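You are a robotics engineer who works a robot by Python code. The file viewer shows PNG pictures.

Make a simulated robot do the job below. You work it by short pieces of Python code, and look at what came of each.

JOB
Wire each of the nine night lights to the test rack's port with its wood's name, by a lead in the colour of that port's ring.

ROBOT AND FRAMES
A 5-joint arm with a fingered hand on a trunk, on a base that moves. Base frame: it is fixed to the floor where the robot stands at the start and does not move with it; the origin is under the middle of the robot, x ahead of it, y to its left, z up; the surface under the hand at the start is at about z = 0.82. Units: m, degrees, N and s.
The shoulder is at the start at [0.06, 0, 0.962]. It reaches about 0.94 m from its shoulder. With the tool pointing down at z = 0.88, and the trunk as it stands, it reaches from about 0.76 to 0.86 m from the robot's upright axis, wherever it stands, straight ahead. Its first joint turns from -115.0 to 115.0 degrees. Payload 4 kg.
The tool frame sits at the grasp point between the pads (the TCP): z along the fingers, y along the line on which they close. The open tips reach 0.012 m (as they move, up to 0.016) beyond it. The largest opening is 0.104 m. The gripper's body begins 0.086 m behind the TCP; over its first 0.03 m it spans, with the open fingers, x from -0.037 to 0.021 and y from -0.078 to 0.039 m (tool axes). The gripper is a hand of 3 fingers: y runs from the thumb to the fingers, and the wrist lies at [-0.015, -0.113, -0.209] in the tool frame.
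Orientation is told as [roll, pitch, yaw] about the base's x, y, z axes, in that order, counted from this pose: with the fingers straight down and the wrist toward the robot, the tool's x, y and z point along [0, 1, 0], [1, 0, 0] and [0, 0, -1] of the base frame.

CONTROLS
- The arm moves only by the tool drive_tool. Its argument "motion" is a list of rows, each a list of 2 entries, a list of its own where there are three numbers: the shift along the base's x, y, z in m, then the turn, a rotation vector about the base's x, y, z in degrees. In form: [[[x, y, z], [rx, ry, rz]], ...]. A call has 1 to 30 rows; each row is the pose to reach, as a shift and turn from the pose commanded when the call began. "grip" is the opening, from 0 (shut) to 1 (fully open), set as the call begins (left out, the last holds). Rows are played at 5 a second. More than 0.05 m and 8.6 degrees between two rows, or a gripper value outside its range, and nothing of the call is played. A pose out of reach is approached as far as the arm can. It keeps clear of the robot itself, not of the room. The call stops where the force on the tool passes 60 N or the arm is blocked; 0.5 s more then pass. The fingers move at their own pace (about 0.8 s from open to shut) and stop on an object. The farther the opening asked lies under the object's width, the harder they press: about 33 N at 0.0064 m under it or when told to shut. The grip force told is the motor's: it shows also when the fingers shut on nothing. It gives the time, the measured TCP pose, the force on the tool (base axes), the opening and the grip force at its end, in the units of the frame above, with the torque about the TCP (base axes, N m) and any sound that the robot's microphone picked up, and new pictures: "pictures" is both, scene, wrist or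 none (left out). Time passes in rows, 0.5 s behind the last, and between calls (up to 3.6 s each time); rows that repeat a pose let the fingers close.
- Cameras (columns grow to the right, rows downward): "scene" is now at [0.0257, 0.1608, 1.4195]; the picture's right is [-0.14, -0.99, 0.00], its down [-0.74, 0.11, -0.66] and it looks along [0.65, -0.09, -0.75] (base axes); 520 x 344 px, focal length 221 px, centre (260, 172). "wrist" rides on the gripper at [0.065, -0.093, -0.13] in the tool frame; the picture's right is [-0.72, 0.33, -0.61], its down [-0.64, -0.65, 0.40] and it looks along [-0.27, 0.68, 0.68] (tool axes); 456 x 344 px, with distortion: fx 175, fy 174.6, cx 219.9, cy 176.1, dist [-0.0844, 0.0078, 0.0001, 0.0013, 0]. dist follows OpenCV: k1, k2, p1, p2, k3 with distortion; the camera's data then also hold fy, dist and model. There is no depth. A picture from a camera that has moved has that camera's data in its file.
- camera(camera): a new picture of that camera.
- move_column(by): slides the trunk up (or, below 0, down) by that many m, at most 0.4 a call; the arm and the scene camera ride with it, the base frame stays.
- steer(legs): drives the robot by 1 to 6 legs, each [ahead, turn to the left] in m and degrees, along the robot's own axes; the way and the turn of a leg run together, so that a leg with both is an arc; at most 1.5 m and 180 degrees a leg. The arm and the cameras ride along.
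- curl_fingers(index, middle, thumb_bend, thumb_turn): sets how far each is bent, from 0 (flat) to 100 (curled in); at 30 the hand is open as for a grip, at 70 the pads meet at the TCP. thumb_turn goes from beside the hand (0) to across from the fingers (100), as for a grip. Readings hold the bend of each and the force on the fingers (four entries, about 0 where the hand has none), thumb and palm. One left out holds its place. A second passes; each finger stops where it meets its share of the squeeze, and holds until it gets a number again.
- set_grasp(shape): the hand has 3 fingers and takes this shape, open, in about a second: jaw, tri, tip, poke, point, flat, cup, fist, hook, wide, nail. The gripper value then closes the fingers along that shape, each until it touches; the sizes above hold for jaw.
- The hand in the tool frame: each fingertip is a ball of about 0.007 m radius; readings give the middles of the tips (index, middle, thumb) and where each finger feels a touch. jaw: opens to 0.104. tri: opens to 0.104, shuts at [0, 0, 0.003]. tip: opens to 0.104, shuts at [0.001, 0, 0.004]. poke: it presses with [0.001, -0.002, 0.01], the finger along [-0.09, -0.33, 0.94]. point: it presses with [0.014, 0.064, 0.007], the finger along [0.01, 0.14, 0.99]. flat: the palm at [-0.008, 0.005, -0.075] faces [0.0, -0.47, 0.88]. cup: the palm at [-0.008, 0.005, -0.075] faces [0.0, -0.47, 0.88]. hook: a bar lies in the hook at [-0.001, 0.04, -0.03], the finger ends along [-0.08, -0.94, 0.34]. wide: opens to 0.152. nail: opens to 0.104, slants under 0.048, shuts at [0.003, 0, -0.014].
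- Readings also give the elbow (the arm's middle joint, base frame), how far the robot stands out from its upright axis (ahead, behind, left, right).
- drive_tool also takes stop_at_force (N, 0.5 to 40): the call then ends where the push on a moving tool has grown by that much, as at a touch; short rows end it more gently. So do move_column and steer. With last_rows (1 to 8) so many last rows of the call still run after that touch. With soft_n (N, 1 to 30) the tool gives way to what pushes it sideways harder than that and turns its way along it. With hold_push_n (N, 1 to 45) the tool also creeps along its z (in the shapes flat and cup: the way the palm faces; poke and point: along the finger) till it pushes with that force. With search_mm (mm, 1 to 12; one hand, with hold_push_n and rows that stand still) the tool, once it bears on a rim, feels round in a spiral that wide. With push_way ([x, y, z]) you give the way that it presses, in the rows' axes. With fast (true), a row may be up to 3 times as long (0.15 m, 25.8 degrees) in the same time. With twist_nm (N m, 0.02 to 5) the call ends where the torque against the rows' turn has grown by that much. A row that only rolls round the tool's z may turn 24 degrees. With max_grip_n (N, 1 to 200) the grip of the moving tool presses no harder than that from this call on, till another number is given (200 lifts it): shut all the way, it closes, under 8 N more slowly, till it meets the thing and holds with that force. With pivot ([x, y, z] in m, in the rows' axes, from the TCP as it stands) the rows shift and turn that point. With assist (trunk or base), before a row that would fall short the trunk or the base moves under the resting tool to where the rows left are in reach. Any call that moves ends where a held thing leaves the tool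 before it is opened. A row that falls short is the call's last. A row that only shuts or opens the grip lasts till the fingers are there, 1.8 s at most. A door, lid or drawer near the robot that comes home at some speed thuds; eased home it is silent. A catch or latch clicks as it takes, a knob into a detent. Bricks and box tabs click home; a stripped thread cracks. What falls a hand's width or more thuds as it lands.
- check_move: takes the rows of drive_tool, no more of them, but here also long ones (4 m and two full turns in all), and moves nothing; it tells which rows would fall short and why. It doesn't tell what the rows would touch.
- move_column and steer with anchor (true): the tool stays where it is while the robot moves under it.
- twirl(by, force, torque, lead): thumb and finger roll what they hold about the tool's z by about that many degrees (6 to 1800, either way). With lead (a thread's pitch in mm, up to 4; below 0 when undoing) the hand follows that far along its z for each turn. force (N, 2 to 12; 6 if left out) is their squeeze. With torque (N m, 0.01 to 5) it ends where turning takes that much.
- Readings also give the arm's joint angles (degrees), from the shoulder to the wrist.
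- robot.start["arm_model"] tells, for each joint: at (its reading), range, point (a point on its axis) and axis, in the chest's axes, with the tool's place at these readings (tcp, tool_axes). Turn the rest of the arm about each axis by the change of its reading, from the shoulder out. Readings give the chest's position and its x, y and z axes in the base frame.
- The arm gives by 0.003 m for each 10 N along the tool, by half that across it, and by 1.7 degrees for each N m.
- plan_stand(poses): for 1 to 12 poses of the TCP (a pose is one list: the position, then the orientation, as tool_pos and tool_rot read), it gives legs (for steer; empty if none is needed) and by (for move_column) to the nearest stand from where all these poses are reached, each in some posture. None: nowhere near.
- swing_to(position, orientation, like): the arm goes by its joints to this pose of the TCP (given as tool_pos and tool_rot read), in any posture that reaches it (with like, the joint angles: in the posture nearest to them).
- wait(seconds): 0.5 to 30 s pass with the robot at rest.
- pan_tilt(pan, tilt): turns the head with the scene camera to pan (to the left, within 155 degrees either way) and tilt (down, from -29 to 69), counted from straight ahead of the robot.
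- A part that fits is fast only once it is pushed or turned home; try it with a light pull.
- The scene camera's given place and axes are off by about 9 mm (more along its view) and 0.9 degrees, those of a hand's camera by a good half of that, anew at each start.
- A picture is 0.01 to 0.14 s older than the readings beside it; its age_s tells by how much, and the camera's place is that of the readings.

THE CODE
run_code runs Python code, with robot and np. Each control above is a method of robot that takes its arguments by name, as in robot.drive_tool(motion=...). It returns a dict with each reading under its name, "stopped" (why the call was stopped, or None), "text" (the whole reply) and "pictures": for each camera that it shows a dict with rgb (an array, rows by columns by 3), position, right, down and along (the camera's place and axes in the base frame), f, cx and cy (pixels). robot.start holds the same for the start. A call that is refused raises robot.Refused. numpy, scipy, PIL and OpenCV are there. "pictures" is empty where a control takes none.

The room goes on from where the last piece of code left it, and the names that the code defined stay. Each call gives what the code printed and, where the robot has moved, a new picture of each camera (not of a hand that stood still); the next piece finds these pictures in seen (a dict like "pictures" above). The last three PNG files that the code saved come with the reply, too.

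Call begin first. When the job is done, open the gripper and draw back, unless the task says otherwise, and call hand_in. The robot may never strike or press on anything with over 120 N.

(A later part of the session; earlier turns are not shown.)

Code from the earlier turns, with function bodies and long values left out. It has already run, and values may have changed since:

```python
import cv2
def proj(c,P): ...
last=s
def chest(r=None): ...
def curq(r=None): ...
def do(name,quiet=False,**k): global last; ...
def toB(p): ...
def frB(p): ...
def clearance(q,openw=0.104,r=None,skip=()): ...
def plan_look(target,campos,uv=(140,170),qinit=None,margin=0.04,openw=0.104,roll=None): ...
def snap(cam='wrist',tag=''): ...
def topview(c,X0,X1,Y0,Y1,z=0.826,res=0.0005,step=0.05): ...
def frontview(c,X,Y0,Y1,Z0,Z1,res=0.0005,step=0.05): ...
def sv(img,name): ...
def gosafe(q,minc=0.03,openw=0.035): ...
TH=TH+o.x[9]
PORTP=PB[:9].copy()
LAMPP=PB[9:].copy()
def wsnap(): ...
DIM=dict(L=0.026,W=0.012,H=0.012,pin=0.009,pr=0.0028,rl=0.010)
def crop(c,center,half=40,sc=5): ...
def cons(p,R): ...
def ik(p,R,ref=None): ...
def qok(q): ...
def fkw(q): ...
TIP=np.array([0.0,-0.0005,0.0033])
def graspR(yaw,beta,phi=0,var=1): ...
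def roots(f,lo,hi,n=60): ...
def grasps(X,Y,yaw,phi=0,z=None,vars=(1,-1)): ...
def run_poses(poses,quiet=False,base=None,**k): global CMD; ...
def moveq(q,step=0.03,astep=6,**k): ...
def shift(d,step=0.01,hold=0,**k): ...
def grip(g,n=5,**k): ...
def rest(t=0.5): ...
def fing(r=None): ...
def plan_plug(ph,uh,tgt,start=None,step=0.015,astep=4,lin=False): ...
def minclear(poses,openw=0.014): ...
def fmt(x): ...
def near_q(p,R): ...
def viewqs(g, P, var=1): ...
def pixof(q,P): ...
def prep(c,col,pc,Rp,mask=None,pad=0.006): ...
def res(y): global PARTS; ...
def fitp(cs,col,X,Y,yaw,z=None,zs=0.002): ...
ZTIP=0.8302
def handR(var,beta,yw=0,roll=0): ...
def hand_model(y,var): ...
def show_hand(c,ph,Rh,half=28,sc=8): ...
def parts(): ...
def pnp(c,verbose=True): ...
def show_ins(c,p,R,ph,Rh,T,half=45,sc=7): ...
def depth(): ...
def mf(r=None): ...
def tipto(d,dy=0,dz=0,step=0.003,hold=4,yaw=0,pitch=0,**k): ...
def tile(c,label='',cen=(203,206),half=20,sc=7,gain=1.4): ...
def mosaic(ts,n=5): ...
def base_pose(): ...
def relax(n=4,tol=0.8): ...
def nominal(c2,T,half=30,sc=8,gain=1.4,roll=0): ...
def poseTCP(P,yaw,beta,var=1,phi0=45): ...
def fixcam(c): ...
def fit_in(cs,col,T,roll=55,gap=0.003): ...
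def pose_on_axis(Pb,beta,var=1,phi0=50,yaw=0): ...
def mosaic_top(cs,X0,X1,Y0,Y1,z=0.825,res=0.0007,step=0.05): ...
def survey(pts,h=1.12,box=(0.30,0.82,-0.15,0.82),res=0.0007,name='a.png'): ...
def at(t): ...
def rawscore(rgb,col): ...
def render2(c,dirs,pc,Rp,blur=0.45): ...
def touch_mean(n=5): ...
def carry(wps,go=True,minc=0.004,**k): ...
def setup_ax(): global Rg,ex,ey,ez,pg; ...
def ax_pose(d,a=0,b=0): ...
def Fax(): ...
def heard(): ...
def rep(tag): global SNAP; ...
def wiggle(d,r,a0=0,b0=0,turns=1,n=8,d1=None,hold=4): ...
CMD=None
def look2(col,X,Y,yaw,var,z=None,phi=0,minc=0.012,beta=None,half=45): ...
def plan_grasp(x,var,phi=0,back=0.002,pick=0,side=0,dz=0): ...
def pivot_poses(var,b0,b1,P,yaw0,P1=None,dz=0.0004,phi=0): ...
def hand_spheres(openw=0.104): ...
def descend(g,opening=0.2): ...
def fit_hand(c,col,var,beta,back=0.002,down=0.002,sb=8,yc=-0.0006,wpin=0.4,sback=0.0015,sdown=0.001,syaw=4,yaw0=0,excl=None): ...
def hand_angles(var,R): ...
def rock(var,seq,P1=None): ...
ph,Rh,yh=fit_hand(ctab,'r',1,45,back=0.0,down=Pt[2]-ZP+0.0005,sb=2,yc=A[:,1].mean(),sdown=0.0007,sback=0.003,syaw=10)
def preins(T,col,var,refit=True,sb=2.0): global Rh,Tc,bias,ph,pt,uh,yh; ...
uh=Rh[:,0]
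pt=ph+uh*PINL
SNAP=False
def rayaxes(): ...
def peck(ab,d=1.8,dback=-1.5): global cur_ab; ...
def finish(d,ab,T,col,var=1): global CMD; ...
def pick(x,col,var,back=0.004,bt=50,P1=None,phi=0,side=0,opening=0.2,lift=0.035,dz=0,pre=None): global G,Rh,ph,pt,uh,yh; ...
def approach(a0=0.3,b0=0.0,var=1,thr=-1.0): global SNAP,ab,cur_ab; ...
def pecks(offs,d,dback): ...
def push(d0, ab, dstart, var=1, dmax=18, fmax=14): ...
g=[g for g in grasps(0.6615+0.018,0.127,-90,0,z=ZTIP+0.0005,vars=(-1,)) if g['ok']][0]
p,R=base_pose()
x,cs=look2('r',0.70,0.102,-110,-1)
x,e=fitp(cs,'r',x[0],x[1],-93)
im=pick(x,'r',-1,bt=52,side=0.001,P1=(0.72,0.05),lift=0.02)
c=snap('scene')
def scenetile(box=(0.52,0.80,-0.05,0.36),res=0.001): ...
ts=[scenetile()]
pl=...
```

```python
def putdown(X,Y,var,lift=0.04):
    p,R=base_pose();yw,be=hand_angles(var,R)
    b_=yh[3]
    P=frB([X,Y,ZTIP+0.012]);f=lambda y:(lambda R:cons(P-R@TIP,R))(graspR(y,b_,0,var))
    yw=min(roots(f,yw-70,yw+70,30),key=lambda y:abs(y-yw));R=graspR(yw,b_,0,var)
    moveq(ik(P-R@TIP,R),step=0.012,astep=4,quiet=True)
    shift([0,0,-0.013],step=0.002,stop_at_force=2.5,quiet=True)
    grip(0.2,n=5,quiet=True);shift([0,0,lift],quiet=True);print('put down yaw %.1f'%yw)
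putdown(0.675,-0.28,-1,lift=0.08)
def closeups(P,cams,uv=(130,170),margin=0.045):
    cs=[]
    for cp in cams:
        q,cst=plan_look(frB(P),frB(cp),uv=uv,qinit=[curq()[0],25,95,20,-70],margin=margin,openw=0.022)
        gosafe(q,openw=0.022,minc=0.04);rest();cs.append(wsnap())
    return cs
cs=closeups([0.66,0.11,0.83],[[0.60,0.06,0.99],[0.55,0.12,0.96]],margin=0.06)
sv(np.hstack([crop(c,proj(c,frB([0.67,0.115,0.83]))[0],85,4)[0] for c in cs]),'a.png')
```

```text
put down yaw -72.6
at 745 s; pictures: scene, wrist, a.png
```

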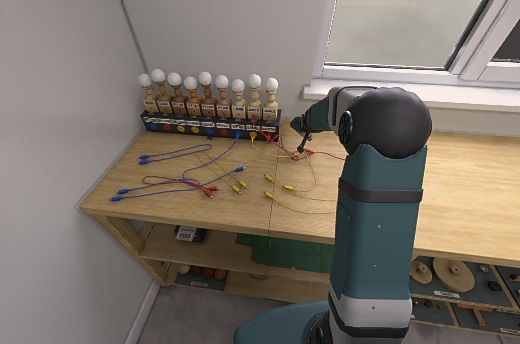

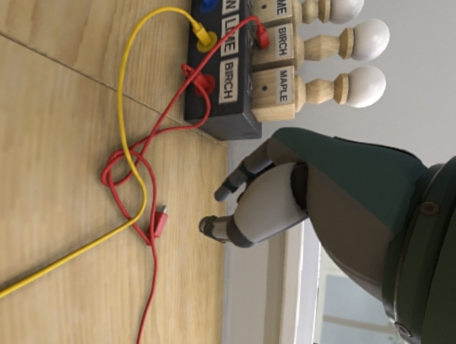

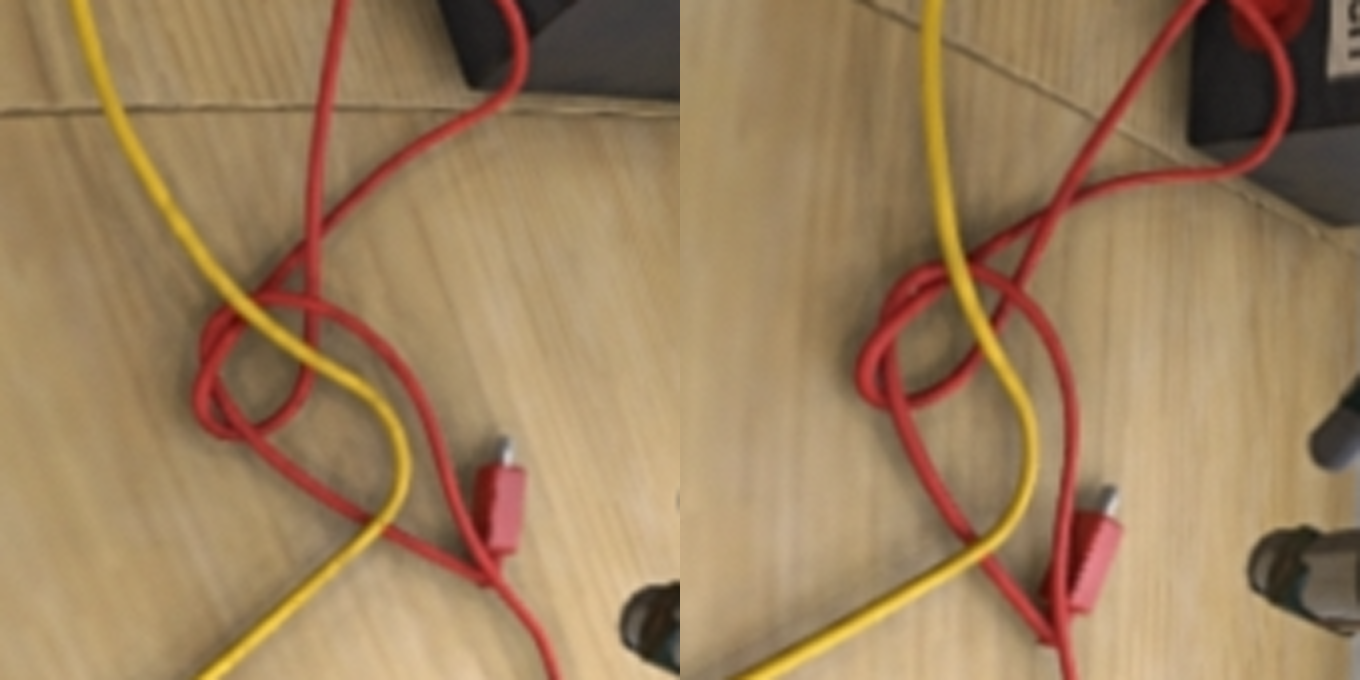

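```python
shift([-0.05,0,0.06],step=0.02,quiet=True)
x,cs=look2('r',0.677,-0.284,-74,-1)
im=pick(x,'r',-1,bt=45,back=0.003,lift=0.03);sv(im,'b.png')
ts=[]
for X,Y in ((0.66,-0.34),(0.645,-0.38),(0.63,-0.42),(0.615,-0.46),(0.60,-0.50),(0.585,-0.54)):
    pl=plan_plug(pt,uh,[X,Y,0.86,-85,0],step=0.005,lin=True)
    r=run_poses(pl+[pl[-1]]*4,stop_at_force=2.2,quiet=True);print(Y,mf(),r['stopped'],r['grip_force']);ts.append(scenetile((0.55,0.82,-0.12,0.32)))
    if r['stopped']: break
sv(mosaic(ts,3),'c.png')
```

```text
0.6738 -0.2700 0.8256 yaw -83.5 pitch 1.9 roll 4.1 rms 0.074
grasp beta 26.2 [ 40.4  36.8  90.1   8.9 -39.2] {'table': 0.001, 'left': 0.74, 'back': 0.195, 'rack': 0.368, 'lamps': 0.397, 'sill': 0.175}
tips at [ 0.6748 -0.2671  0.8283] target 0.6735 -0.267
  w 0.0226 gf 0.1 ff [0.0, 0.1, 0.1, 0.1, 2.1, 0.0] tips [-0.0004, 0.0179, 0.0037] [0.0002, -0.0178, 0.0034] touch [None, None, [0.0033, -0.0216, 0.012]] F [-0.9  0.6  1.7] 
  w 0.0085 gf 4.5 ff [7.5, 0.1, 0.0, 0.1, 4.9, 0.1] tips [0.0013, 0.0118, 0.004] [0.0004, -0.0114, 0.0031] touch [[0.0006, 0.01, 0.0068], None, [0.0001, -0.0046, 0.003]] F [ 1.  -0.8  3. ] 
yaw -69.6 {'table': -0.001, 'left': 0.738, 'back': 0.198, 'rack': 0.366, 'lamps': 0.389, 'sill': 0.178} [ 39.3  35.  100.8 -11.4 -59. ]
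  w 0.0068 gf 3.9 ff [4.8, 0.0, 0.0, 0.0, 3.3, 0.0] tips [0.0013, 0.0118, 0.004] [0.0004, -0.0114, 0.0031] touch [[0.0014, 0.0082, 0.0058], None, [-0.001, -0.0044, 0.0033]] F [-0.1  1.2  1.9] 
touch mm [[0.7, 7.0, 4.0], [0.4, -4.9, 3.3]]
  w 0.0081 gf 5.1 ff [5.4, 0.1, 0.0, 0.0, 5.3, 0.0] tips [0.0007, 0.012, 0.0032] [0.0001, -0.011, 0.0028] touch [[0.0008, 0.0076, 0.0041], None, [-0.0002, -0.0045, 0.0033]] F [1.1 0.1 0.4] 
in hand: back 3.5 y 1.1 down 1.0 beta 42.4 yaw -0.3 roll -1.3 rms 0.051 pin tip [-17.9   0.9  21.9]
plug [  0.6838  -0.2907   0.8583 -69.9099   2.584 ]
-0.34 [-0.2  0.2 -0.1] None 5.5
-0.38 [-0.1  0.3 -0.1] None 5.9
-0.42 [ 0.   0.7 -0.2] None 5.0
-0.46 [-0.4  0.6 -0.3] None 5.8
-0.5 [ 0.  -0.2  0.1] None 4.7
-0.54 [-0.  -0.1 -0. ] None 4.8
at 781 s; pictures: scene, wrist, a.png, b.png, c.png
```

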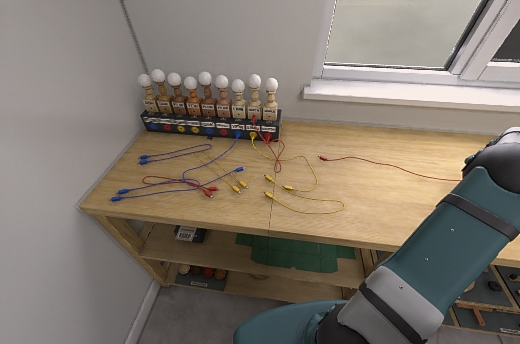

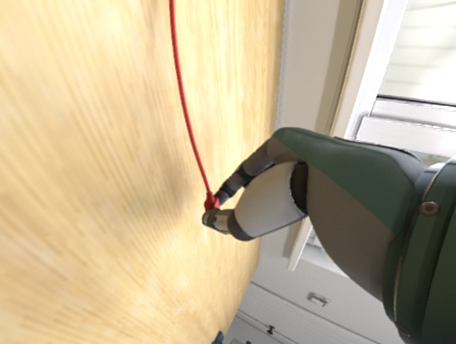

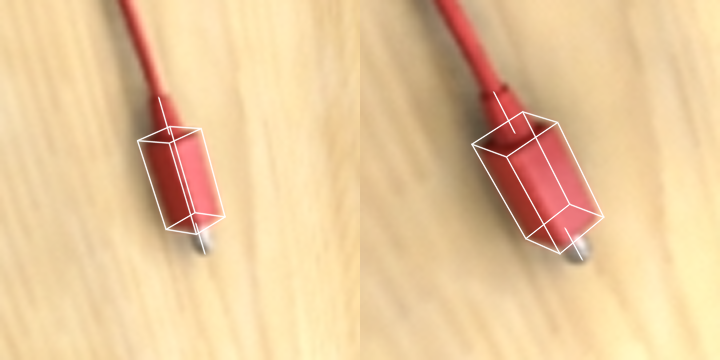

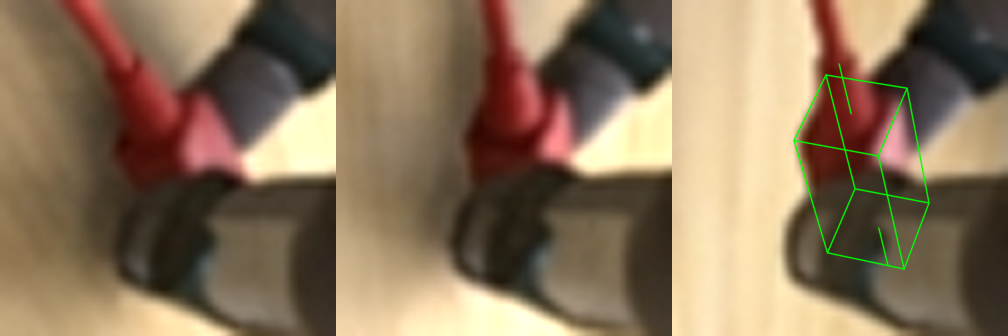

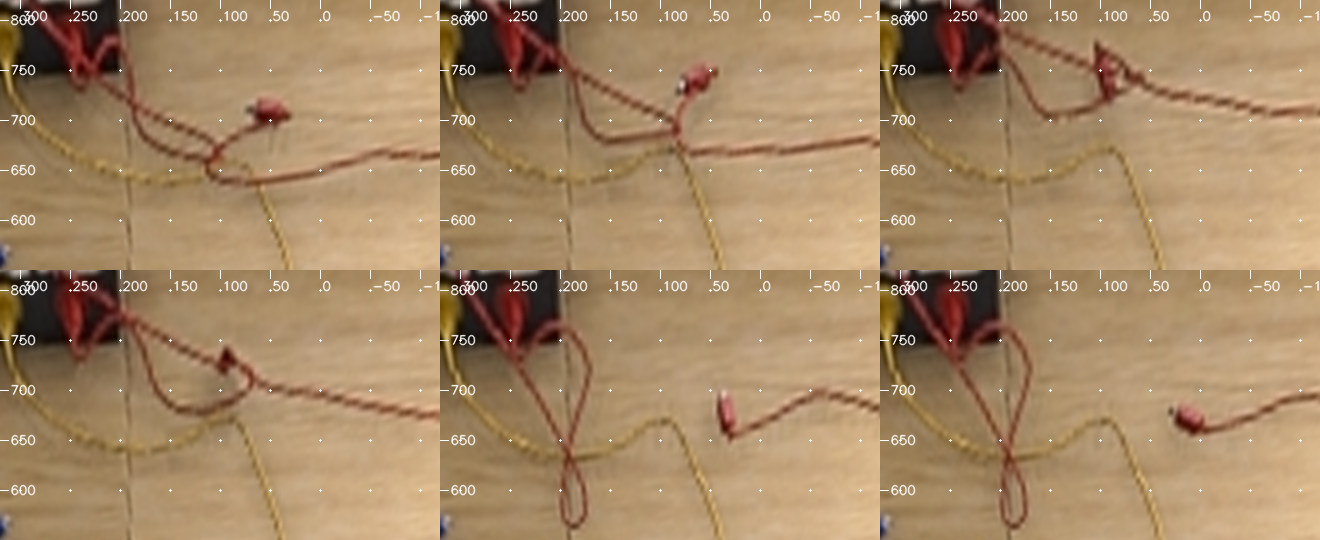

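```python
T=PORTP[5]
carry([[0.58,-0.45,0.95,-65,0],[0.56,-0.15,0.97,-30,0],[0.58,0.15,0.97,-5,0],[0.61,0.41,0.94,5,0],[T[0]-0.07,T[1],0.872,0,0],[T[0]-0.022,T[1],T[2],0,0]])
print(minclear(plan_plug(pt,uh,[T[0]+0.014,T[1],T[2],0,0])))
fing();t0=preins(T,'r',-1,sb=4)
d,im=approach(a0=1.0,var=-1);sv(t0,'a.png')
Fs=pecks([(1.6,0),(-1.6,0),(0,1.6),(0,-1.6)],d+0.3,d-3)
```

```text
98 rows; end q [-18.3  47.8  66.5  25.  -76.4] {'table': 0.022, 'left': 0.314, 'back': 0.209, 'rack': 0.042, 'lamps': 0.084, 'sill': 0.255}
t 802.6 pos [0.7833, 0.2063, 0.8566] rot [-42.4, 19.4, 73.6] F [-0.7, 0.0, -0.6] w 0.008 gf 5.6 q [-18.3  47.9  66.6  24.5 -76.3] stopped None
{'table': 0.021, 'left': 0.312, 'back': 0.173, 'rack': 0.006, 'lamps': 0.053, 'sill': 0.325}
  w 0.008 gf 5.6 ff [5.2, 0.1, 0.0, 0.0, 5.1, 0.0] tips [0.0007, 0.012, 0.0032] [0.0001, -0.0106, 0.002] touch [[-0.0002, 0.0066, 0.0042], None, [-0.0003, -0.0058, 0.0025]] F [-0.7 -0.2 -0.6] 
touch mm [[-0.2, 7.2, 3.8], [-0.2, -5.0, 3.0]]
few features [(14, array([274.2479, 279.7434]))]
in hand: back 4.1 y 1.0 down 1.3 beta 41.8 yaw 1.2 roll -1.6 rms 0.065 pin tip [-18.3   1.4  22.3]
tip-target mm [-21.5  -0.3  -1.4] axis [1.    0.025 0.004]
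d-3.0 F [ 0.1 -0.1 -0.2] at [-3.5  2.7 -1.2] gf 5.8 idx [ 0.7 12.   3.2] th [  0.1 -10.6   2. ]  
d-1.5 F [-0.5 -0.1 -0.2] at [-1.7  2.2 -2.1] gf 5.4 idx [ 0.7 12.   3.2] th [  0.1 -10.6   2. ]  
d0.0 F [-0.1  0.2 -0.1] at [-0.1  2.2 -0.8] gf 5.9 idx [ 0.7 12.   3.2] th [  0.1 -10.6   2. ]  
d1.0 F [-0.  -0.2  0. ] at [ 1.3  1.4 -1.5] gf 5.7 idx [ 0.7 12.   3.2] th [  0.1 -10.6   2. ]  
d2.0 F [-0.1 -0.2  0.2] at [ 2.5  1.8 -0.6] gf 5.5 idx [ 0.7 12.   3.2] th [  0.1 -10.6   2. ]  
d3.0 F [-0.7 -0.2  0. ] at [ 3.7  2.  -0.8] gf 5.3 idx [ 0.7 12.   3.2] th [  0.1 -10.6   2. ]  
d4.0 F [-1.9  0.5 -0. ] at [ 4.1  2.3 -0.3] gf 5.3 idx [ 0.7 12.   3.2] th [  0.1 -10.6   2. ]  
peck (1.6, 0) F [-1.9 -0.3  0.1] at [ 4.6  3.1 -0.1] gf 5.5 idx [ 0.7 12.   3.2] th [ 1.  -9.6  3.3]  
peck (-1.6, 0) F [-1.7  0.8  0.2] at [ 4.7 -0.  -0.4] gf 7.8 idx [ 0.6 12.3  4.5] th [  0.8 -10.3   3.2]  
peck (0, 1.6) F [-1.7  0.3 -0.4] at [4.6 2.3 1.4] gf 4.9 idx [ 0.8 11.9  3.5] th [ 0.7 -8.8  3.4]  
peck (0, -1.6) F [-2.2  0.2  0.1] at [ 4.5  2.4 -2.3] gf 7.3 idx [ 0.8 11.9  3.5] th [  0.7 -10.8   3.8]
at 827 s; pictures: scene, wrist, a.png
```

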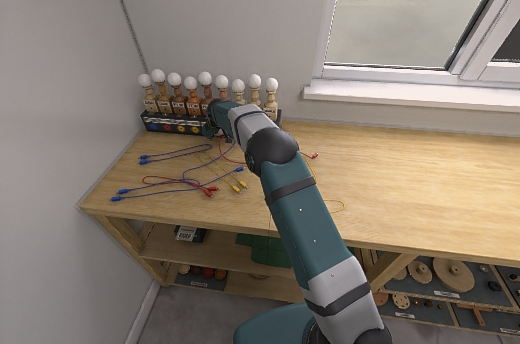

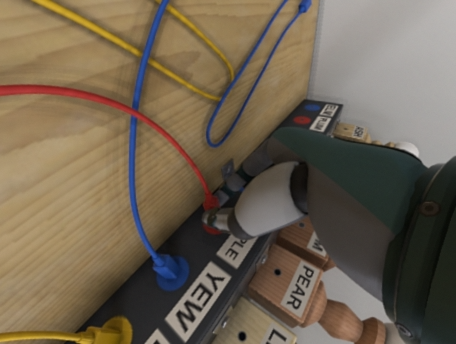

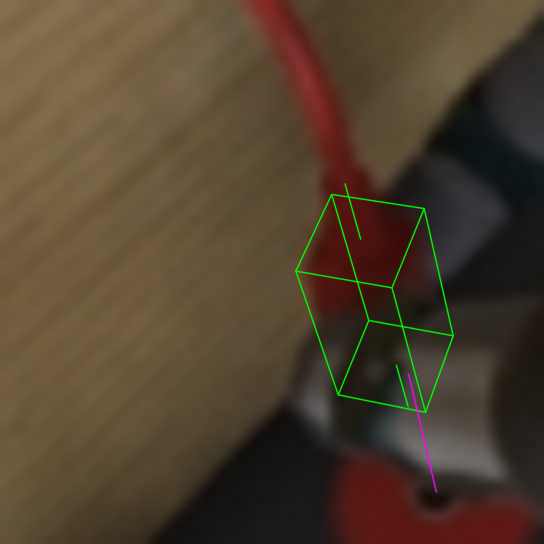

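```python
ab=np.array([1.4,0.0]);peck(ab,d=4.0,dback=1)
d,im=push(1.8,ab,4.0,var=-1);sv(im,'b.png')
if SNAP:
    sv(finish(d+0.7,ab,T,'r',var=-1),'a.png')
    shift([-0.04,0,0.07],step=0.02,quiet=True)
    sc_=survey([(0.56,0.40),(0.58,0.08)],h=1.12,box=(0.34,0.80,-0.15,0.72),res=0.0007,name='c.png')
```

```text
d5.0 F [-1.5 -0.1  0.1] at [ 5.1  1.5 -1. ] gf 6.5 idx [ 0.8 10.7  4.5] th [  0.7 -11.2   3.4]  
d6.0 F [-2.4 -0.2  0.7] at [ 6.1  2.5 -0.8] gf 12.6 idx [ 2.3 11.4  4.5] th [  0.6 -10.2   3.4]  
d7.0 F [-1.8  0.  -0.2] at [ 7.5  1.8 -0.2] gf 8.1 idx [0.6 9.7 4.2] th [ 0.2 -9.7  2.8]  
d8.0 F [-2.7 -1.4  0.4] at [ 7.9  1.8 -1.4] gf 18.2 idx [ 1.2 10.6  4.3] th [-0.4 -8.6  2.8]  
d9.0 F [-3.   0.4 -0.4] at [ 8.9  1.8 -0.9] gf 24.4 idx [ 1.2 10.6  4.3] th [ 1.8 -9.3  2.9]  
d10.0 F [-4.1  0.6 -0.8] at [ 9.5  2.6 -0.5] gf 23.5 idx [ 1.2 10.6  4.3] th [ 0.4 -8.4  1.9]  
d11.0 F [-7.1 -0.3 -0.3] at [10.5  1.1 -0.8] gf 30.8 idx [ 1.2 10.6  4.3] th [ 0.4 -8.4  1.9]  
d12.0 F [-6.8  0.2 -0.4] at [11.   1.2 -0.7] gf 31.1 idx [ 1.2 10.6  4.3] th [ 0.4 -8.4  1.9]  
d13.0 F [-7.2 -0.3 -1.1] at [11.5  0.7  0.1] gf 31.1 idx [ 1.2 10.6  4.3] th [ 0.4 -8.4  1.9]  
d14.0 F [-7.  -0.2 -1. ] at [12.7  0.3  0.5] gf 30.9 idx [ 1.2 10.6  4.3] th [ 0.4 -8.4  1.9]  
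d15.0 F [-6.9 -0.8  0.3] at [14.1  0.9 -0.4] gf 30.8 idx [ 1.2 10.6  4.3] th [ 0.4 -8.4  1.9] heard: snap 
home F [-9.6 -0.8 -0.1] at [14.8  0.6 -0.2] gf 30.9 idx [ 1.2 10.6  4.3] th [ 0.4 -8.4  1.9]  
pull 11.1 F [ 2.1 -0.4  0.2] at [12.4  1.6 -1.6] gf 31.3 idx [0.  9.5 3.9] th [ -1.5 -10.3   2.9]  
neutral F [ 0.4 -0.1 -0.6] at [12.6  2.1 -1. ] gf 13.3 idx [ 0.9 11.2  4.5] th [ -0.2 -11.6   3.5]  
  w 0.0203 gf 0.1 ff [0.0, 0.0, 0.0, 0.0, 0.0, 0.0] tips [0.0001, 0.0181, 0.0041] [-0.0013, -0.0197, 0.003] touch None F [-0.6  0.1  0.2] 
seated: gap 2.4 mm  dY 0.2 dZ -0.2 yaw -0.6 pitch -1.2 roll -19.8 rms 0.132
at 892 s; pictures: scene, wrist, b.png, a.png, c.png
```

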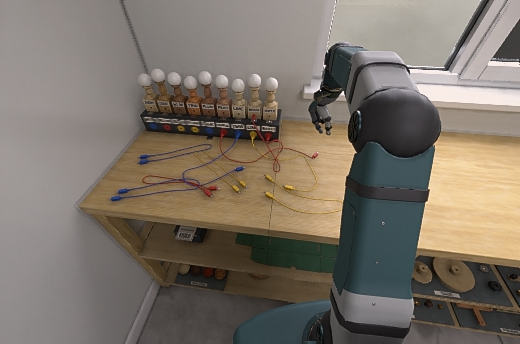

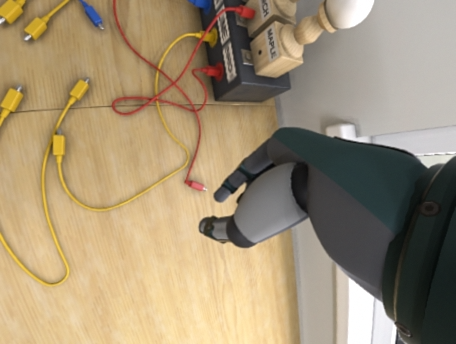

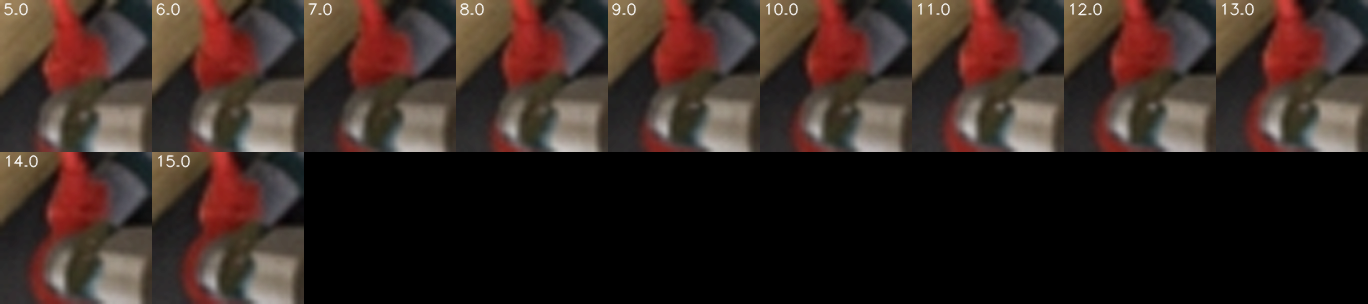

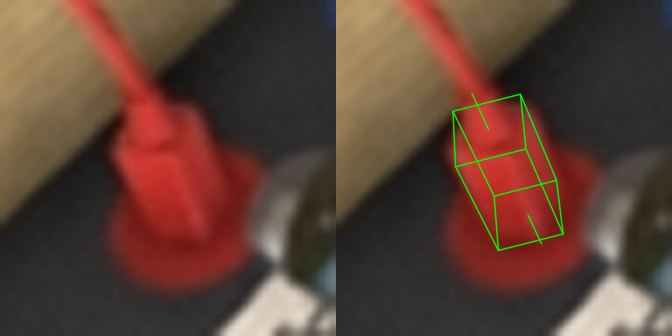

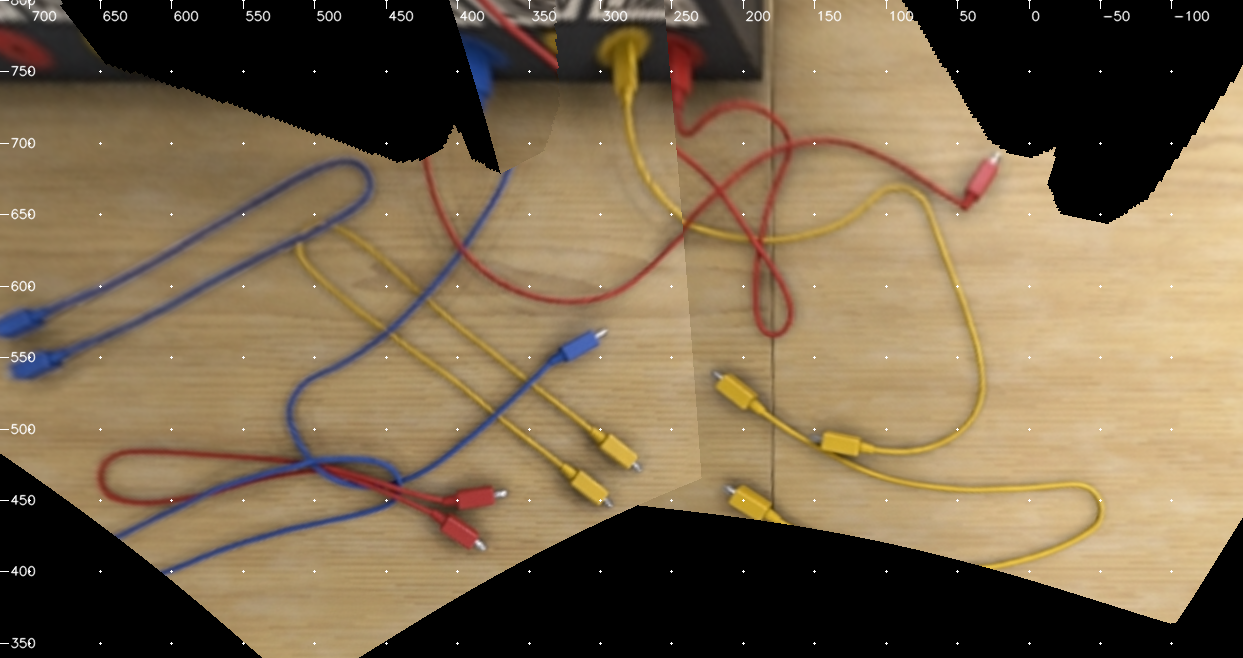

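```python
def options(x,back=0.004):
    yaw=np.degrees(x[3])
    for phi in (-8,0,8):
        print(phi,[(g['var'],round(g['beta']),g['ok']) for g in grasps(x[0],x[1],yaw,phi,z=ZTIP)])
x,cs=look2('r',0.675,0.032,-35,-1,beta=30)
options(x)
```

```text
0.6720 0.0342 0.8277 yaw -33.4 pitch -0.6 roll -0.0 rms 0.236
-8 [(-1, 59, np.True_)]
0 []
8 []
at 896 s; pictures: scene, wrist, a.png
```

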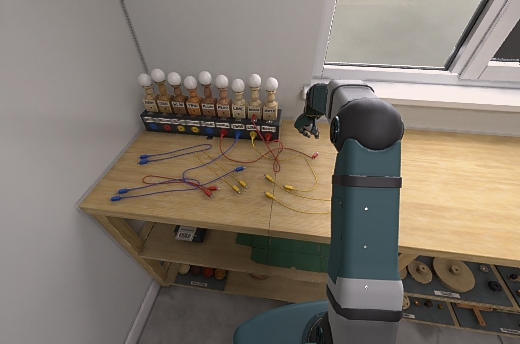

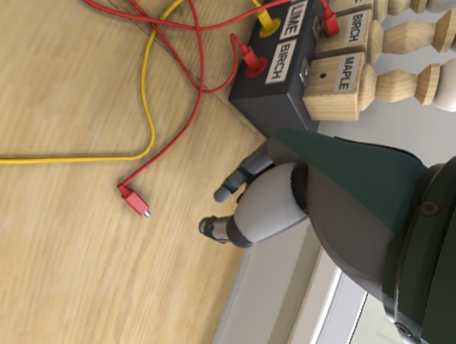

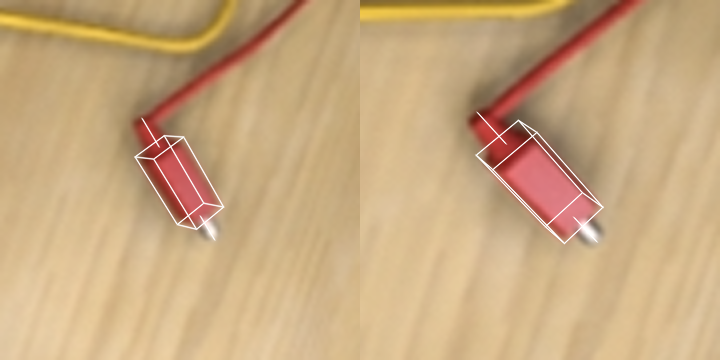

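```python
def nudge(x,var,yaw_h,along,amount,opening=0.25):
    # hand set for yaw_h; tips straddle the point 'along' ahead of the plug centre; then shift left (+) or right (-) of the plug
    u=np.array([np.cos(x[3]),np.sin(x[3])]);P=x[:2]+u*along
    g=[g for g in grasps(P[0],P[1],yaw_h,0,z=ZTIP+0.0005,vars=(var,)) if g['ok']][0];g.update(X=P[0],Y=P[1]);print('beta',round(g['beta'],1),min(v for k,v in clearance(g['q'],0.026).items() if k!='table'))
    descend(g,opening);p,R=base_pose();n=int(abs(amount)/0.003)+1
    run_poses([fkw(ik(p+frB([-u[1]*amount*t,u[0]*amount*t,0.001]),R)) for t in np.arange(1,n+1)/n],stop_at_force=5,quiet=True);rest()
    p,R=base_pose();s_=-np.sign(amount)*0.003
    run_poses([fkw(ik(p+frB([-u[1]*s_,u[0]*s_,h]),R)) for h in (0,0.008,0.02,0.03)],quiet=True)
nudge(x,-1,-52,0.009,-0.018)
x,cs=look2('r',x[0]-0.005,x[1]-0.007,-55,-1);options(x)
```

```text
beta 32.2 0.10905469465725227
t 900.5 pos [0.6593, -0.1635, 0.8323] rot [-32.4, 0.0, 21.5] F [0.9, -0.9, 0.5] w 0.0246 gf 0.0 q [ 13.9  28.3 106.8  -2.6 -46.4] stopped stopped in row 9: the force on the tool changed by as much as was asked; the commanded pose now lies on the row's line, as far along as the tool got
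tips at [0.6795 0.0287 0.8293] target 0.6795 0.0292
  w 0.0246 gf 0.0 ff [0.4, 0.1, 0.1, 0.0, 0.3, 0.1] tips [0.0001, 0.0197, 0.0039] [-0.0003, -0.0204, 0.0025] touch [[0.0024, 0.0228, 0.0131], None, [0.0031, -0.0241, 0.012]] F [ 1.1 -0.6  0.5] 
0.6645 0.0283 0.8273 yaw -46.7 pitch 0.4 roll 3.7 rms 0.223
-8 [(1, -55, False), (-1, 32, np.True_)]
0 [(1, -48, False), (-1, 39, np.True_)]
8 [(1, -39, False), (-1, 45, np.True_)]
at 907 s; pictures: scene, wrist, a.png
```

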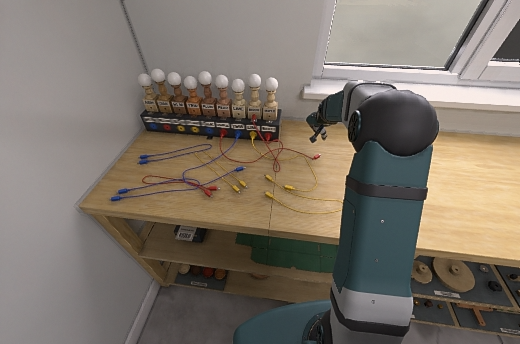

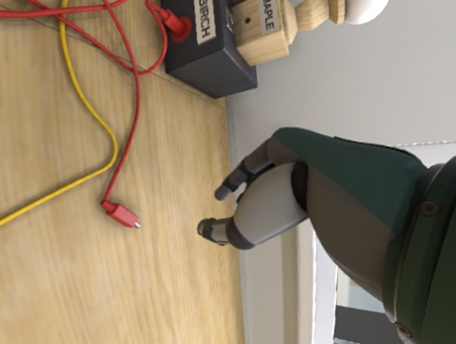

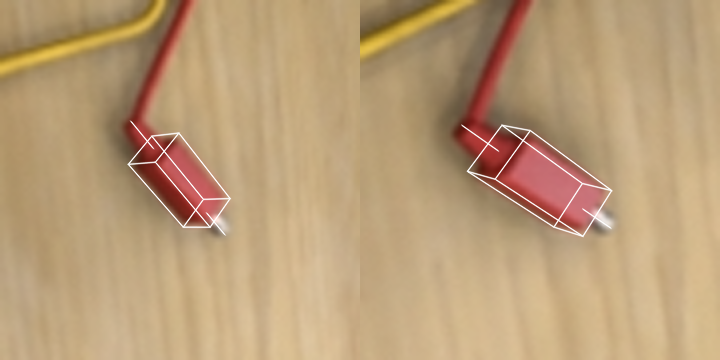

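```python
def plug_pix(c,pc,Rp,pad=0.006):
    D=DIM
    cs=np.array([[x,y,z] for x in (-D['L']/2-0.002-pad*0.3,D['L']/2+pad) for y in (-0.006-pad,0.006+pad) for z in (-0.006-pad*.5,0.006+pad*.5)])
    uv=proj(c,cs@Rp.T+pc);m=np.zeros((344,456),np.uint8)
    cv2.fillConvexPoly(m,cv2.convexHull(np.clip(uv,-2000,2000).astype(np.int32)),1)
    return m>0
x,e=fitp(cs,'r',x[0],x[1],-46);print(fmt(x),e)
im=pick(x,'r',-1,bt=48,back=0.003);sv(im,'b.png')
```

```text
0.6646 0.0282 0.8272 yaw -45.6 pitch 2.0 roll 3.8 0.11050243391775921
grasp beta 40.9 [ 13.1  25.5 115.  -13.4 -55.2] {'table': 0.001, 'left': 0.69, 'back': 0.226, 'rack': 0.122, 'lamps': 0.16, 'sill': 0.207}
tips at [0.6631 0.0305 0.8292] target 0.6625 0.0303
  w 0.0194 gf 0.2 ff [0.2, 0.0, 0.0, 0.0, 0.6, 0.0] tips [-0.0001, 0.0167, 0.0043] [0.0004, -0.0184, 0.003] touch [None, None, [0.0029, -0.021, 0.0123]] F [-0.4 -0.4  1.2] 
  w 0.0068 gf 5.5 ff [7.5, 0.1, 0.1, 0.1, 5.0, 0.0] tips [0.0011, 0.0108, 0.0037] [0.0002, -0.0115, 0.003] touch [[0.0022, 0.0081, 0.0066], None, [0.0001, -0.0067, 0.0021]] F [ 0.8 -0.5  2.9] 
yaw -41.6 {'table': -0.001, 'left': 0.686, 'back': 0.228, 'rack': 0.124, 'lamps': 0.161, 'sill': 0.209} [ 12.8  26.1 118.4 -22.2 -61.5]
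  w 0.0056 gf 3.2 ff [5.3, 0.1, 0.0, 0.1, 3.8, 0.1] tips [0.0011, 0.0104, 0.0046] [-0.0001, -0.0124, 0.0023] touch [[0.0027, 0.0083, 0.0067], None, [0.0004, -0.0076, 0.0034]] F [-0.7  0.8  3.2] 
touch mm [[1.5, 5.9, 4.1], [-0.4, -5.9, 2.8]]
  w 0.0048 gf 5.5 ff [5.3, 0.0, 0.0, 0.1, 5.4, 0.1] tips [0.0011, 0.0107, 0.0052] [0.0001, -0.012, 0.0022] touch [[0.0018, 0.0059, 0.0041], None, [-0.0008, -0.0059, 0.0031]] F [ 0.5 -0.  -0.4] 
in hand: back 4.1 y -0.0 down 1.5 beta 46.4 yaw -0.5 roll -1.6 rms 0.062 pin tip [-16.6  -0.2  23.9]
plug [  0.6824   0.013    0.8623 -42.0767   1.5891]
at 918 s; pictures: scene, wrist, b.png
```

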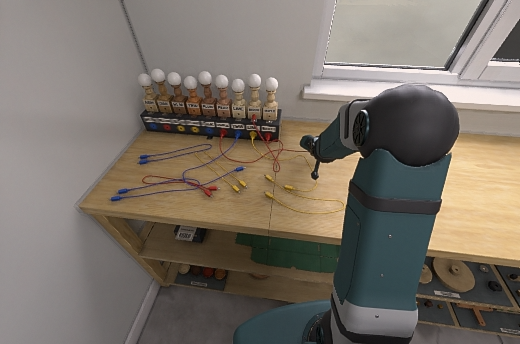

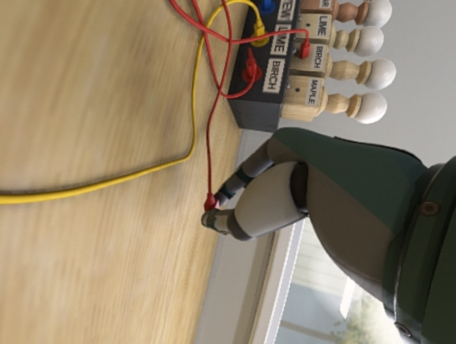

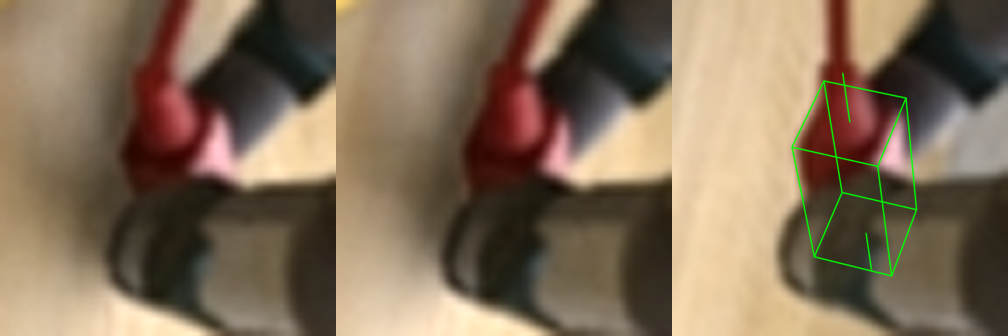

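```python
T=LAMPP[8]
carry([[0.68,0.05,0.93,-30,0],[0.69,0.19,0.955,-5,0],[T[0]-0.05,T[1]-0.005,0.94,0,0],[T[0]-0.022,T[1],T[2],0,0]],minc=0.002)
print(minclear(plan_plug(pt,uh,[T[0]+0.014,T[1],T[2],0,0])))
fing();t0=preins(T,'r',-1,sb=4)
d,im=approach(a0=1.2,var=-1);sv(t0,'a.png')
Fs=pecks([(1.6,0),(-1.6,0),(0,1.6),(0,-1.6)],d+0.3,d-3)
```

```text
27 rows; end q [ -4.5  34.1  78.3  29.7 -96.7] {'table': 0.041, 'left': 0.492, 'back': 0.177, 'rack': 0.015, 'lamps': 0.042, 'sill': 0.181}
t 925.1 pos [0.7605, 0.0159, 0.929] rot [-46.2, 32.1, 73.7] F [-0.3, 0.5, -0.8] w 0.0048 gf 6.2 q [ -4.3  34.1  78.3  29.5 -96.6] stopped None
{'table': 0.091, 'left': 0.491, 'back': 0.141, 'rack': 0.007, 'lamps': 0.006, 'sill': 0.152}
  w 0.0048 gf 6.2 ff [5.4, 0.0, 0.1, 0.0, 5.3, 0.0] tips [0.0011, 0.0107, 0.0052] [0.0001, -0.012, 0.0022] touch [[0.0013, 0.0062, 0.0046], None, [0.0, -0.0062, 0.0031]] F [-0.4  0.4 -0.8] 
touch mm [[0.9, 6.0, 3.8], [-0.0, -6.0, 2.4]]
few features []
in hand: back 4.2 y -0.1 down 2.1 beta 46.7 yaw -2.1 roll -2.7 rms 0.160 pin tip [-16.1  -0.9  24.5]
tip-target mm [-21.4  -2.1   0.4] axis [ 0.999 -0.03   0.013]
d-3.0 F [-0.3  0.2 -0.2] at [-1.9  1.2  0.2] gf 5.6 idx [ 1.3 10.8  4.1] th [  0.1 -12.1   3. ]  
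d-1.5 F [ 0.1  0.3 -0.1] at [-1.2  1.2  0.3] gf 5.4 idx [ 1.3 10.8  4.1] th [  0.1 -12.1   3. ]  
d0.0 F [-0.1  0.  -0.3] at [0.2 1.3 0.2] gf 5.7 idx [ 1.3 10.8  4.1] th [  0.1 -12.1   3. ]  
d1.0 F [ 0.1  0.2 -0.4] at [0.9 1.  0.2] gf 5.4 idx [ 1.3 10.8  4.1] th [  0.1 -12.1   3. ]  
d2.0 F [-0.   0.2  0.1] at [ 2.9  1.2 -0.7] gf 5.5 idx [ 1.3 10.8  4.1] th [  0.1 -12.1   3. ]  
d3.0 F [-0.2 -0.4 -0.3] at [ 3.6  1.3 -0.2] gf 5.3 idx [ 1.3 10.8  4.1] th [  1.3 -12.    3. ]  
d4.0 F [-0.7 -0.1 -0.1] at [ 4.4  1.9 -0.2] gf 5.6 idx [ 1.3 10.8  4.1] th [  0.6 -11.5   2.1]  
d5.0 F [-1.8  0.   0.3] at [ 4.9  0.8 -0. ] gf 8.5 idx [ 1.1 10.7  5.1] th [  0.8 -12.2   3.2]  
peck (1.6, 0) F [-1.8 -0.8  0.1] at [6.2 2.2 0.6] gf 5.4 idx [ 1.8 11.6  4.9] th [  1.8 -11.9   3. ]  
peck (-1.6, 0) F [-1.8  0.1  0.1] at [ 5.7 -0.2  0.3] gf 5.7 idx [ 1.3 11.7  4.7] th [  0.4 -12.    2.8]  
peck (0, 1.6) F [-1.6  0.1  0. ] at [5.6 1.4 1.8] gf 5.8 idx [ 1.3 11.7  4.7] th [  0.8 -11.9   2.9]  
peck (0, -1.6) F [-1.8 -0.1  0.1] at [ 5.4  0.4 -1. ] gf 5.8 idx [ 1.1 11.1  3. ] th [  0.  -12.7   3.1]
at 950 s; pictures: scene, wrist, a.png
```

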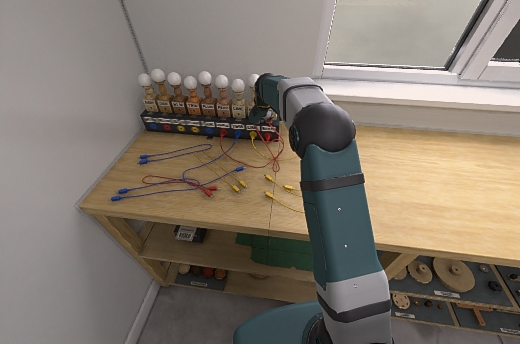

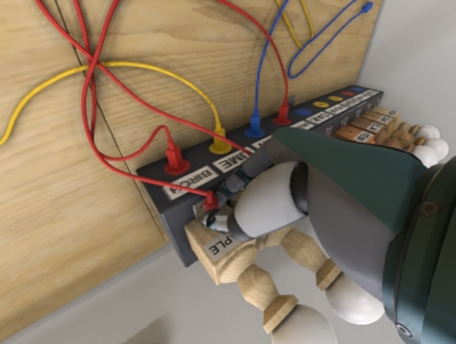

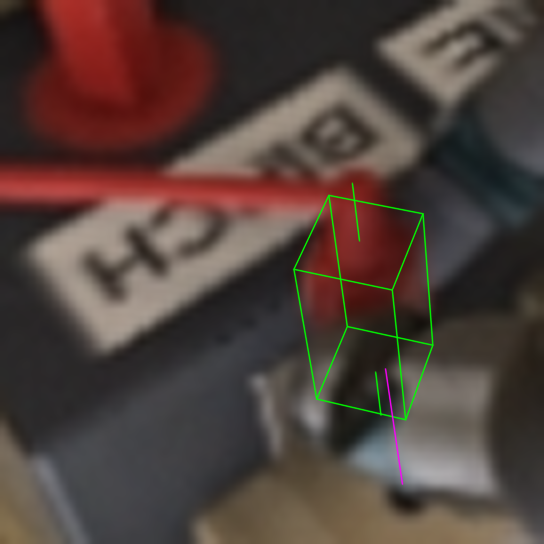

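```python
ab=np.array([0.3,0.2]);peck(ab,d=5.0,dback=2)
d,im=push(2.8,ab,5.0,var=-1);sv(im,'b.png')
if SNAP:
    sv(finish(d+0.7,ab,T,'r',var=-1),'a.png')
    shift([-0.04,0,0.05],step=0.02,quiet=True)
```

```text
d6.0 F [-1.6 -0.  -0.2] at [6.  0.6 0. ] gf 5.6 idx [ 1.1 11.1  3. ] th [  1.1 -12.3   2.7]  
d7.0 F [-2.7  0.2  0.2] at [ 7.2 -0.2  0.1] gf 13.4 idx [1.2 9.8 4.3] th [  1.  -11.4   2.6]  
d8.0 F [-3.8 -0.1 -0. ] at [ 7.6 -0.1  0.7] gf 18.2 idx [1.2 9.8 4.3] th [  0.5 -10.7   2.9]  
d9.0 F [-4.9  0.4  0.1] at [ 8.7 -0.2  0.6] gf 18.2 idx [1.2 9.8 4.3] th [  0.5 -10.7   2.9]  
d10.0 F [-5.7  0.1 -0. ] at [ 9.4 -0.5  1.4] gf 24.4 idx [1.2 9.8 4.3] th [ -0.6 -10.3   2.1]  
d11.0 F [-6.   0.5 -0.3] at [10.7 -0.2  0.7] gf 23.6 idx [1.2 9.8 4.3] th [ 1.6 -9.6  1.8]  
d12.0 F [-5.8  0.2 -0.3] at [11.1  0.1  0.6] gf 30.8 idx [1.2 9.8 4.3] th [ 1.6 -9.6  1.8]  
d13.0 F [-5.8 -0.6  0. ] at [11.6  0.1  0.2] gf 30.6 idx [1.2 9.8 4.3] th [ -0.3 -10.8   1.8]  
d14.0 F [-6.  -0.5  0. ] at [12.5 -0.5  0.3] gf 30.6 idx [1.2 9.8 4.3] th [ -0.3 -10.8   1.8]  
d15.0 F [-5.8  0.4  0.6] at [13.7 -0.5 -0.1] gf 31.1 idx [1.4 9.1 3.6] th [  1.4 -10.3   2.4] heard: snap 
home F [-7.7  1.1  0.3] at [14.  -0.6  0.5] gf 31.4 idx [1.4 9.1 3.6] th [  1.4 -10.3   2.4]  
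pull 11.0 F [ 2.  -0.2  0.1] at [13.1  0.9 -0.4] gf 26.9 idx [1.4 9.1 3.6] th [ -1.7 -11.5   2.5]  
neutral F [-1.3 -1.1 -0.1] at [13.6  1.2  0.2] gf 13.7 idx [1.4 9.1 3.6] th [ -0.5 -10.3   3. ]  
  w 0.0211 gf 0.1 ff [0.1, 0.0, 0.0, 0.0, 0.1, 0.0] tips [0.0, 0.0182, 0.0041] [0.0007, -0.0178, 0.0025] touch None F [0.2 0.3 0. ] 
few features []
few features []
seated: gap -1.2 mm  dY 0.8 dZ -0.2 yaw -1.7 pitch -2.0 roll -45.5 rms 0.231
at 1004 s; pictures: scene, wrist, b.png, a.png
```

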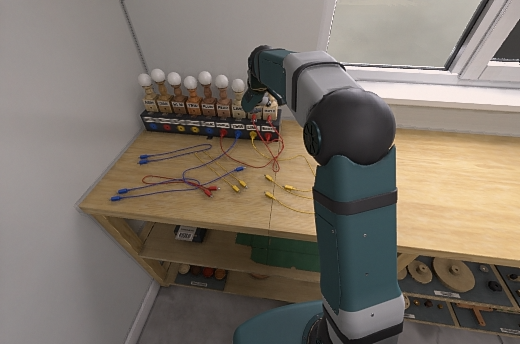

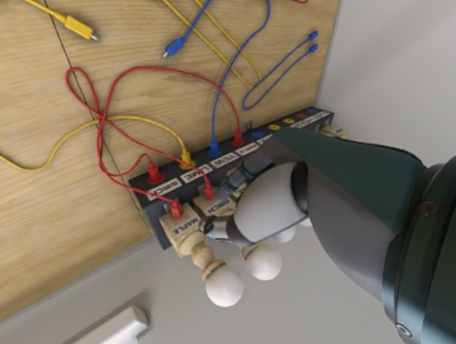

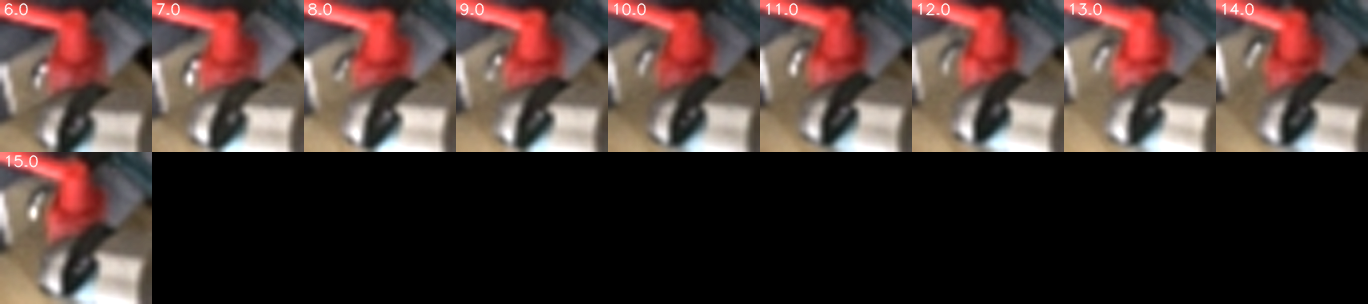

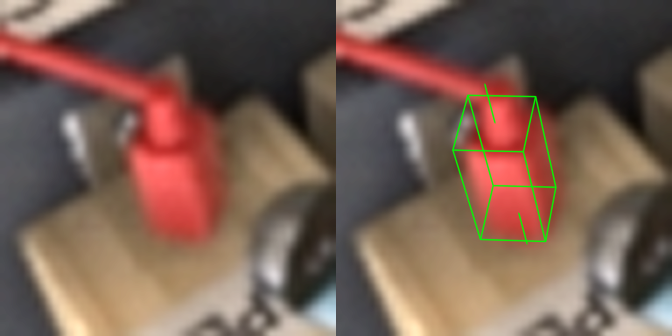

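```python
gosafe([0,5,95,40,-40]);gosafe([0,-10,95,65,0])
def basepos():
    cp,cR=chest();b_=toB(cp);h=np.degrees(np.arctan2(cR[1,0],cR[0,0])-TH);print('base (bench) X %.3f Y %.3f heading %.1f'%(b_[0],b_[1],h),last['robot x, y, heading'],last['stands out']);return b_[0],b_[1],h
def steer(legs):
    global CMD
    r=do('steer',legs=[[float(a),float(b)] for a,b in legs],quiet=True);CMD=None
    if r['stopped']: print('STOPPED',r['stopped'])
    return basepos()
basepos()
X,Y,h=steer([[-0.10,0]])
X,Y,h=steer([[0,-70-h]])
d=(0.43-Y)/np.sin(np.radians(h));print(d)
X,Y,h=steer([[d*0.8,0]])
r=do('pan_tilt',pan=110,tilt=62,quiet=True);c=r['pictures']['scene']
sv(topview(c,-0.8,0.6,0.0,1.1,z=0.0,res=0.002,step=0.1),'a.png')
```

```text
base (bench) X 0.001 Y 0.001 heading 16.5 [0.0024, -0.004, 0.0] [0.529, 0.286, 0.326, 0.326]
base (bench) X -0.098 Y -0.029 heading 16.5 [-0.1001, -0.0065, -0.0] [0.53, 0.286, 0.326, 0.326]
base (bench) X -0.097 Y -0.029 heading -70.4 [-0.1044, -0.0024, -87.0] [0.53, 0.286, 0.326, 0.326]
-0.48736987595608233
base (bench) X -0.228 Y 0.339 heading -70.4 [-0.1198, 0.3884, -87.0] [0.53, 0.286, 0.326, 0.326]
at 1017 s; pictures: scene, wrist, a.png
```

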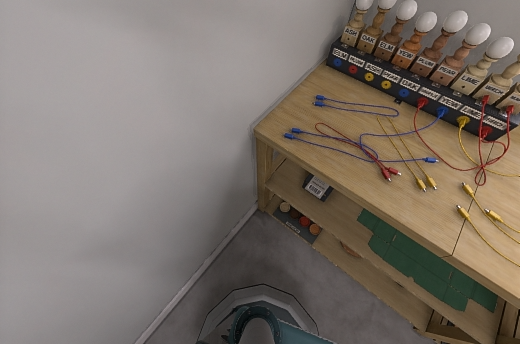

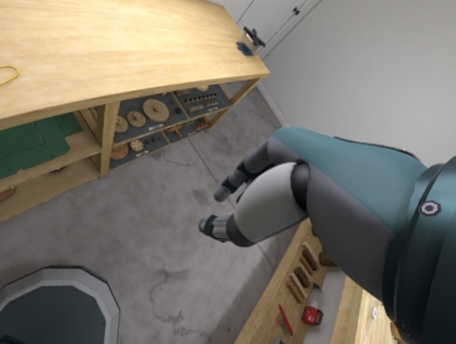

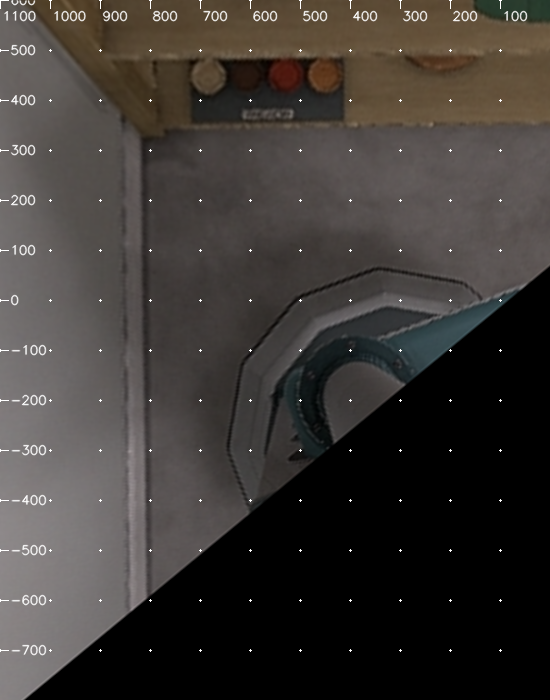

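```python
X,Y,h=steer([[(0.435-Y)/np.sin(np.radians(h)),0]])
X,Y,h=steer([[0,-h]])
X,Y,h=steer([[-0.015-X,0]])
r=do('pan_tilt',pan=-10,tilt=52,quiet=True);c=r['pictures']['scene']
gosafe([0,10,90,40,-60]);rest();cA=wsnap();pnp(cA)
sv(frontview(cA,0.7429,0.15,0.82,0.80,1.0,res=0.0006),'a.png')
```

```text
base (bench) X -0.262 Y 0.435 heading -70.5 [-0.1245, 0.4942, -86.9] [0.53, 0.286, 0.326, 0.326]
base (bench) X -0.262 Y 0.436 heading 0.7 [-0.1227, 0.4948, -16.0] [0.53, 0.286, 0.326, 0.326]
base (bench) X -0.017 Y 0.439 heading 0.9 [0.1116, 0.4238, -15.8] [0.53, 0.286, 0.326, 0.326]
few features []
at 1029 s; pictures: scene, wrist, a.png
```

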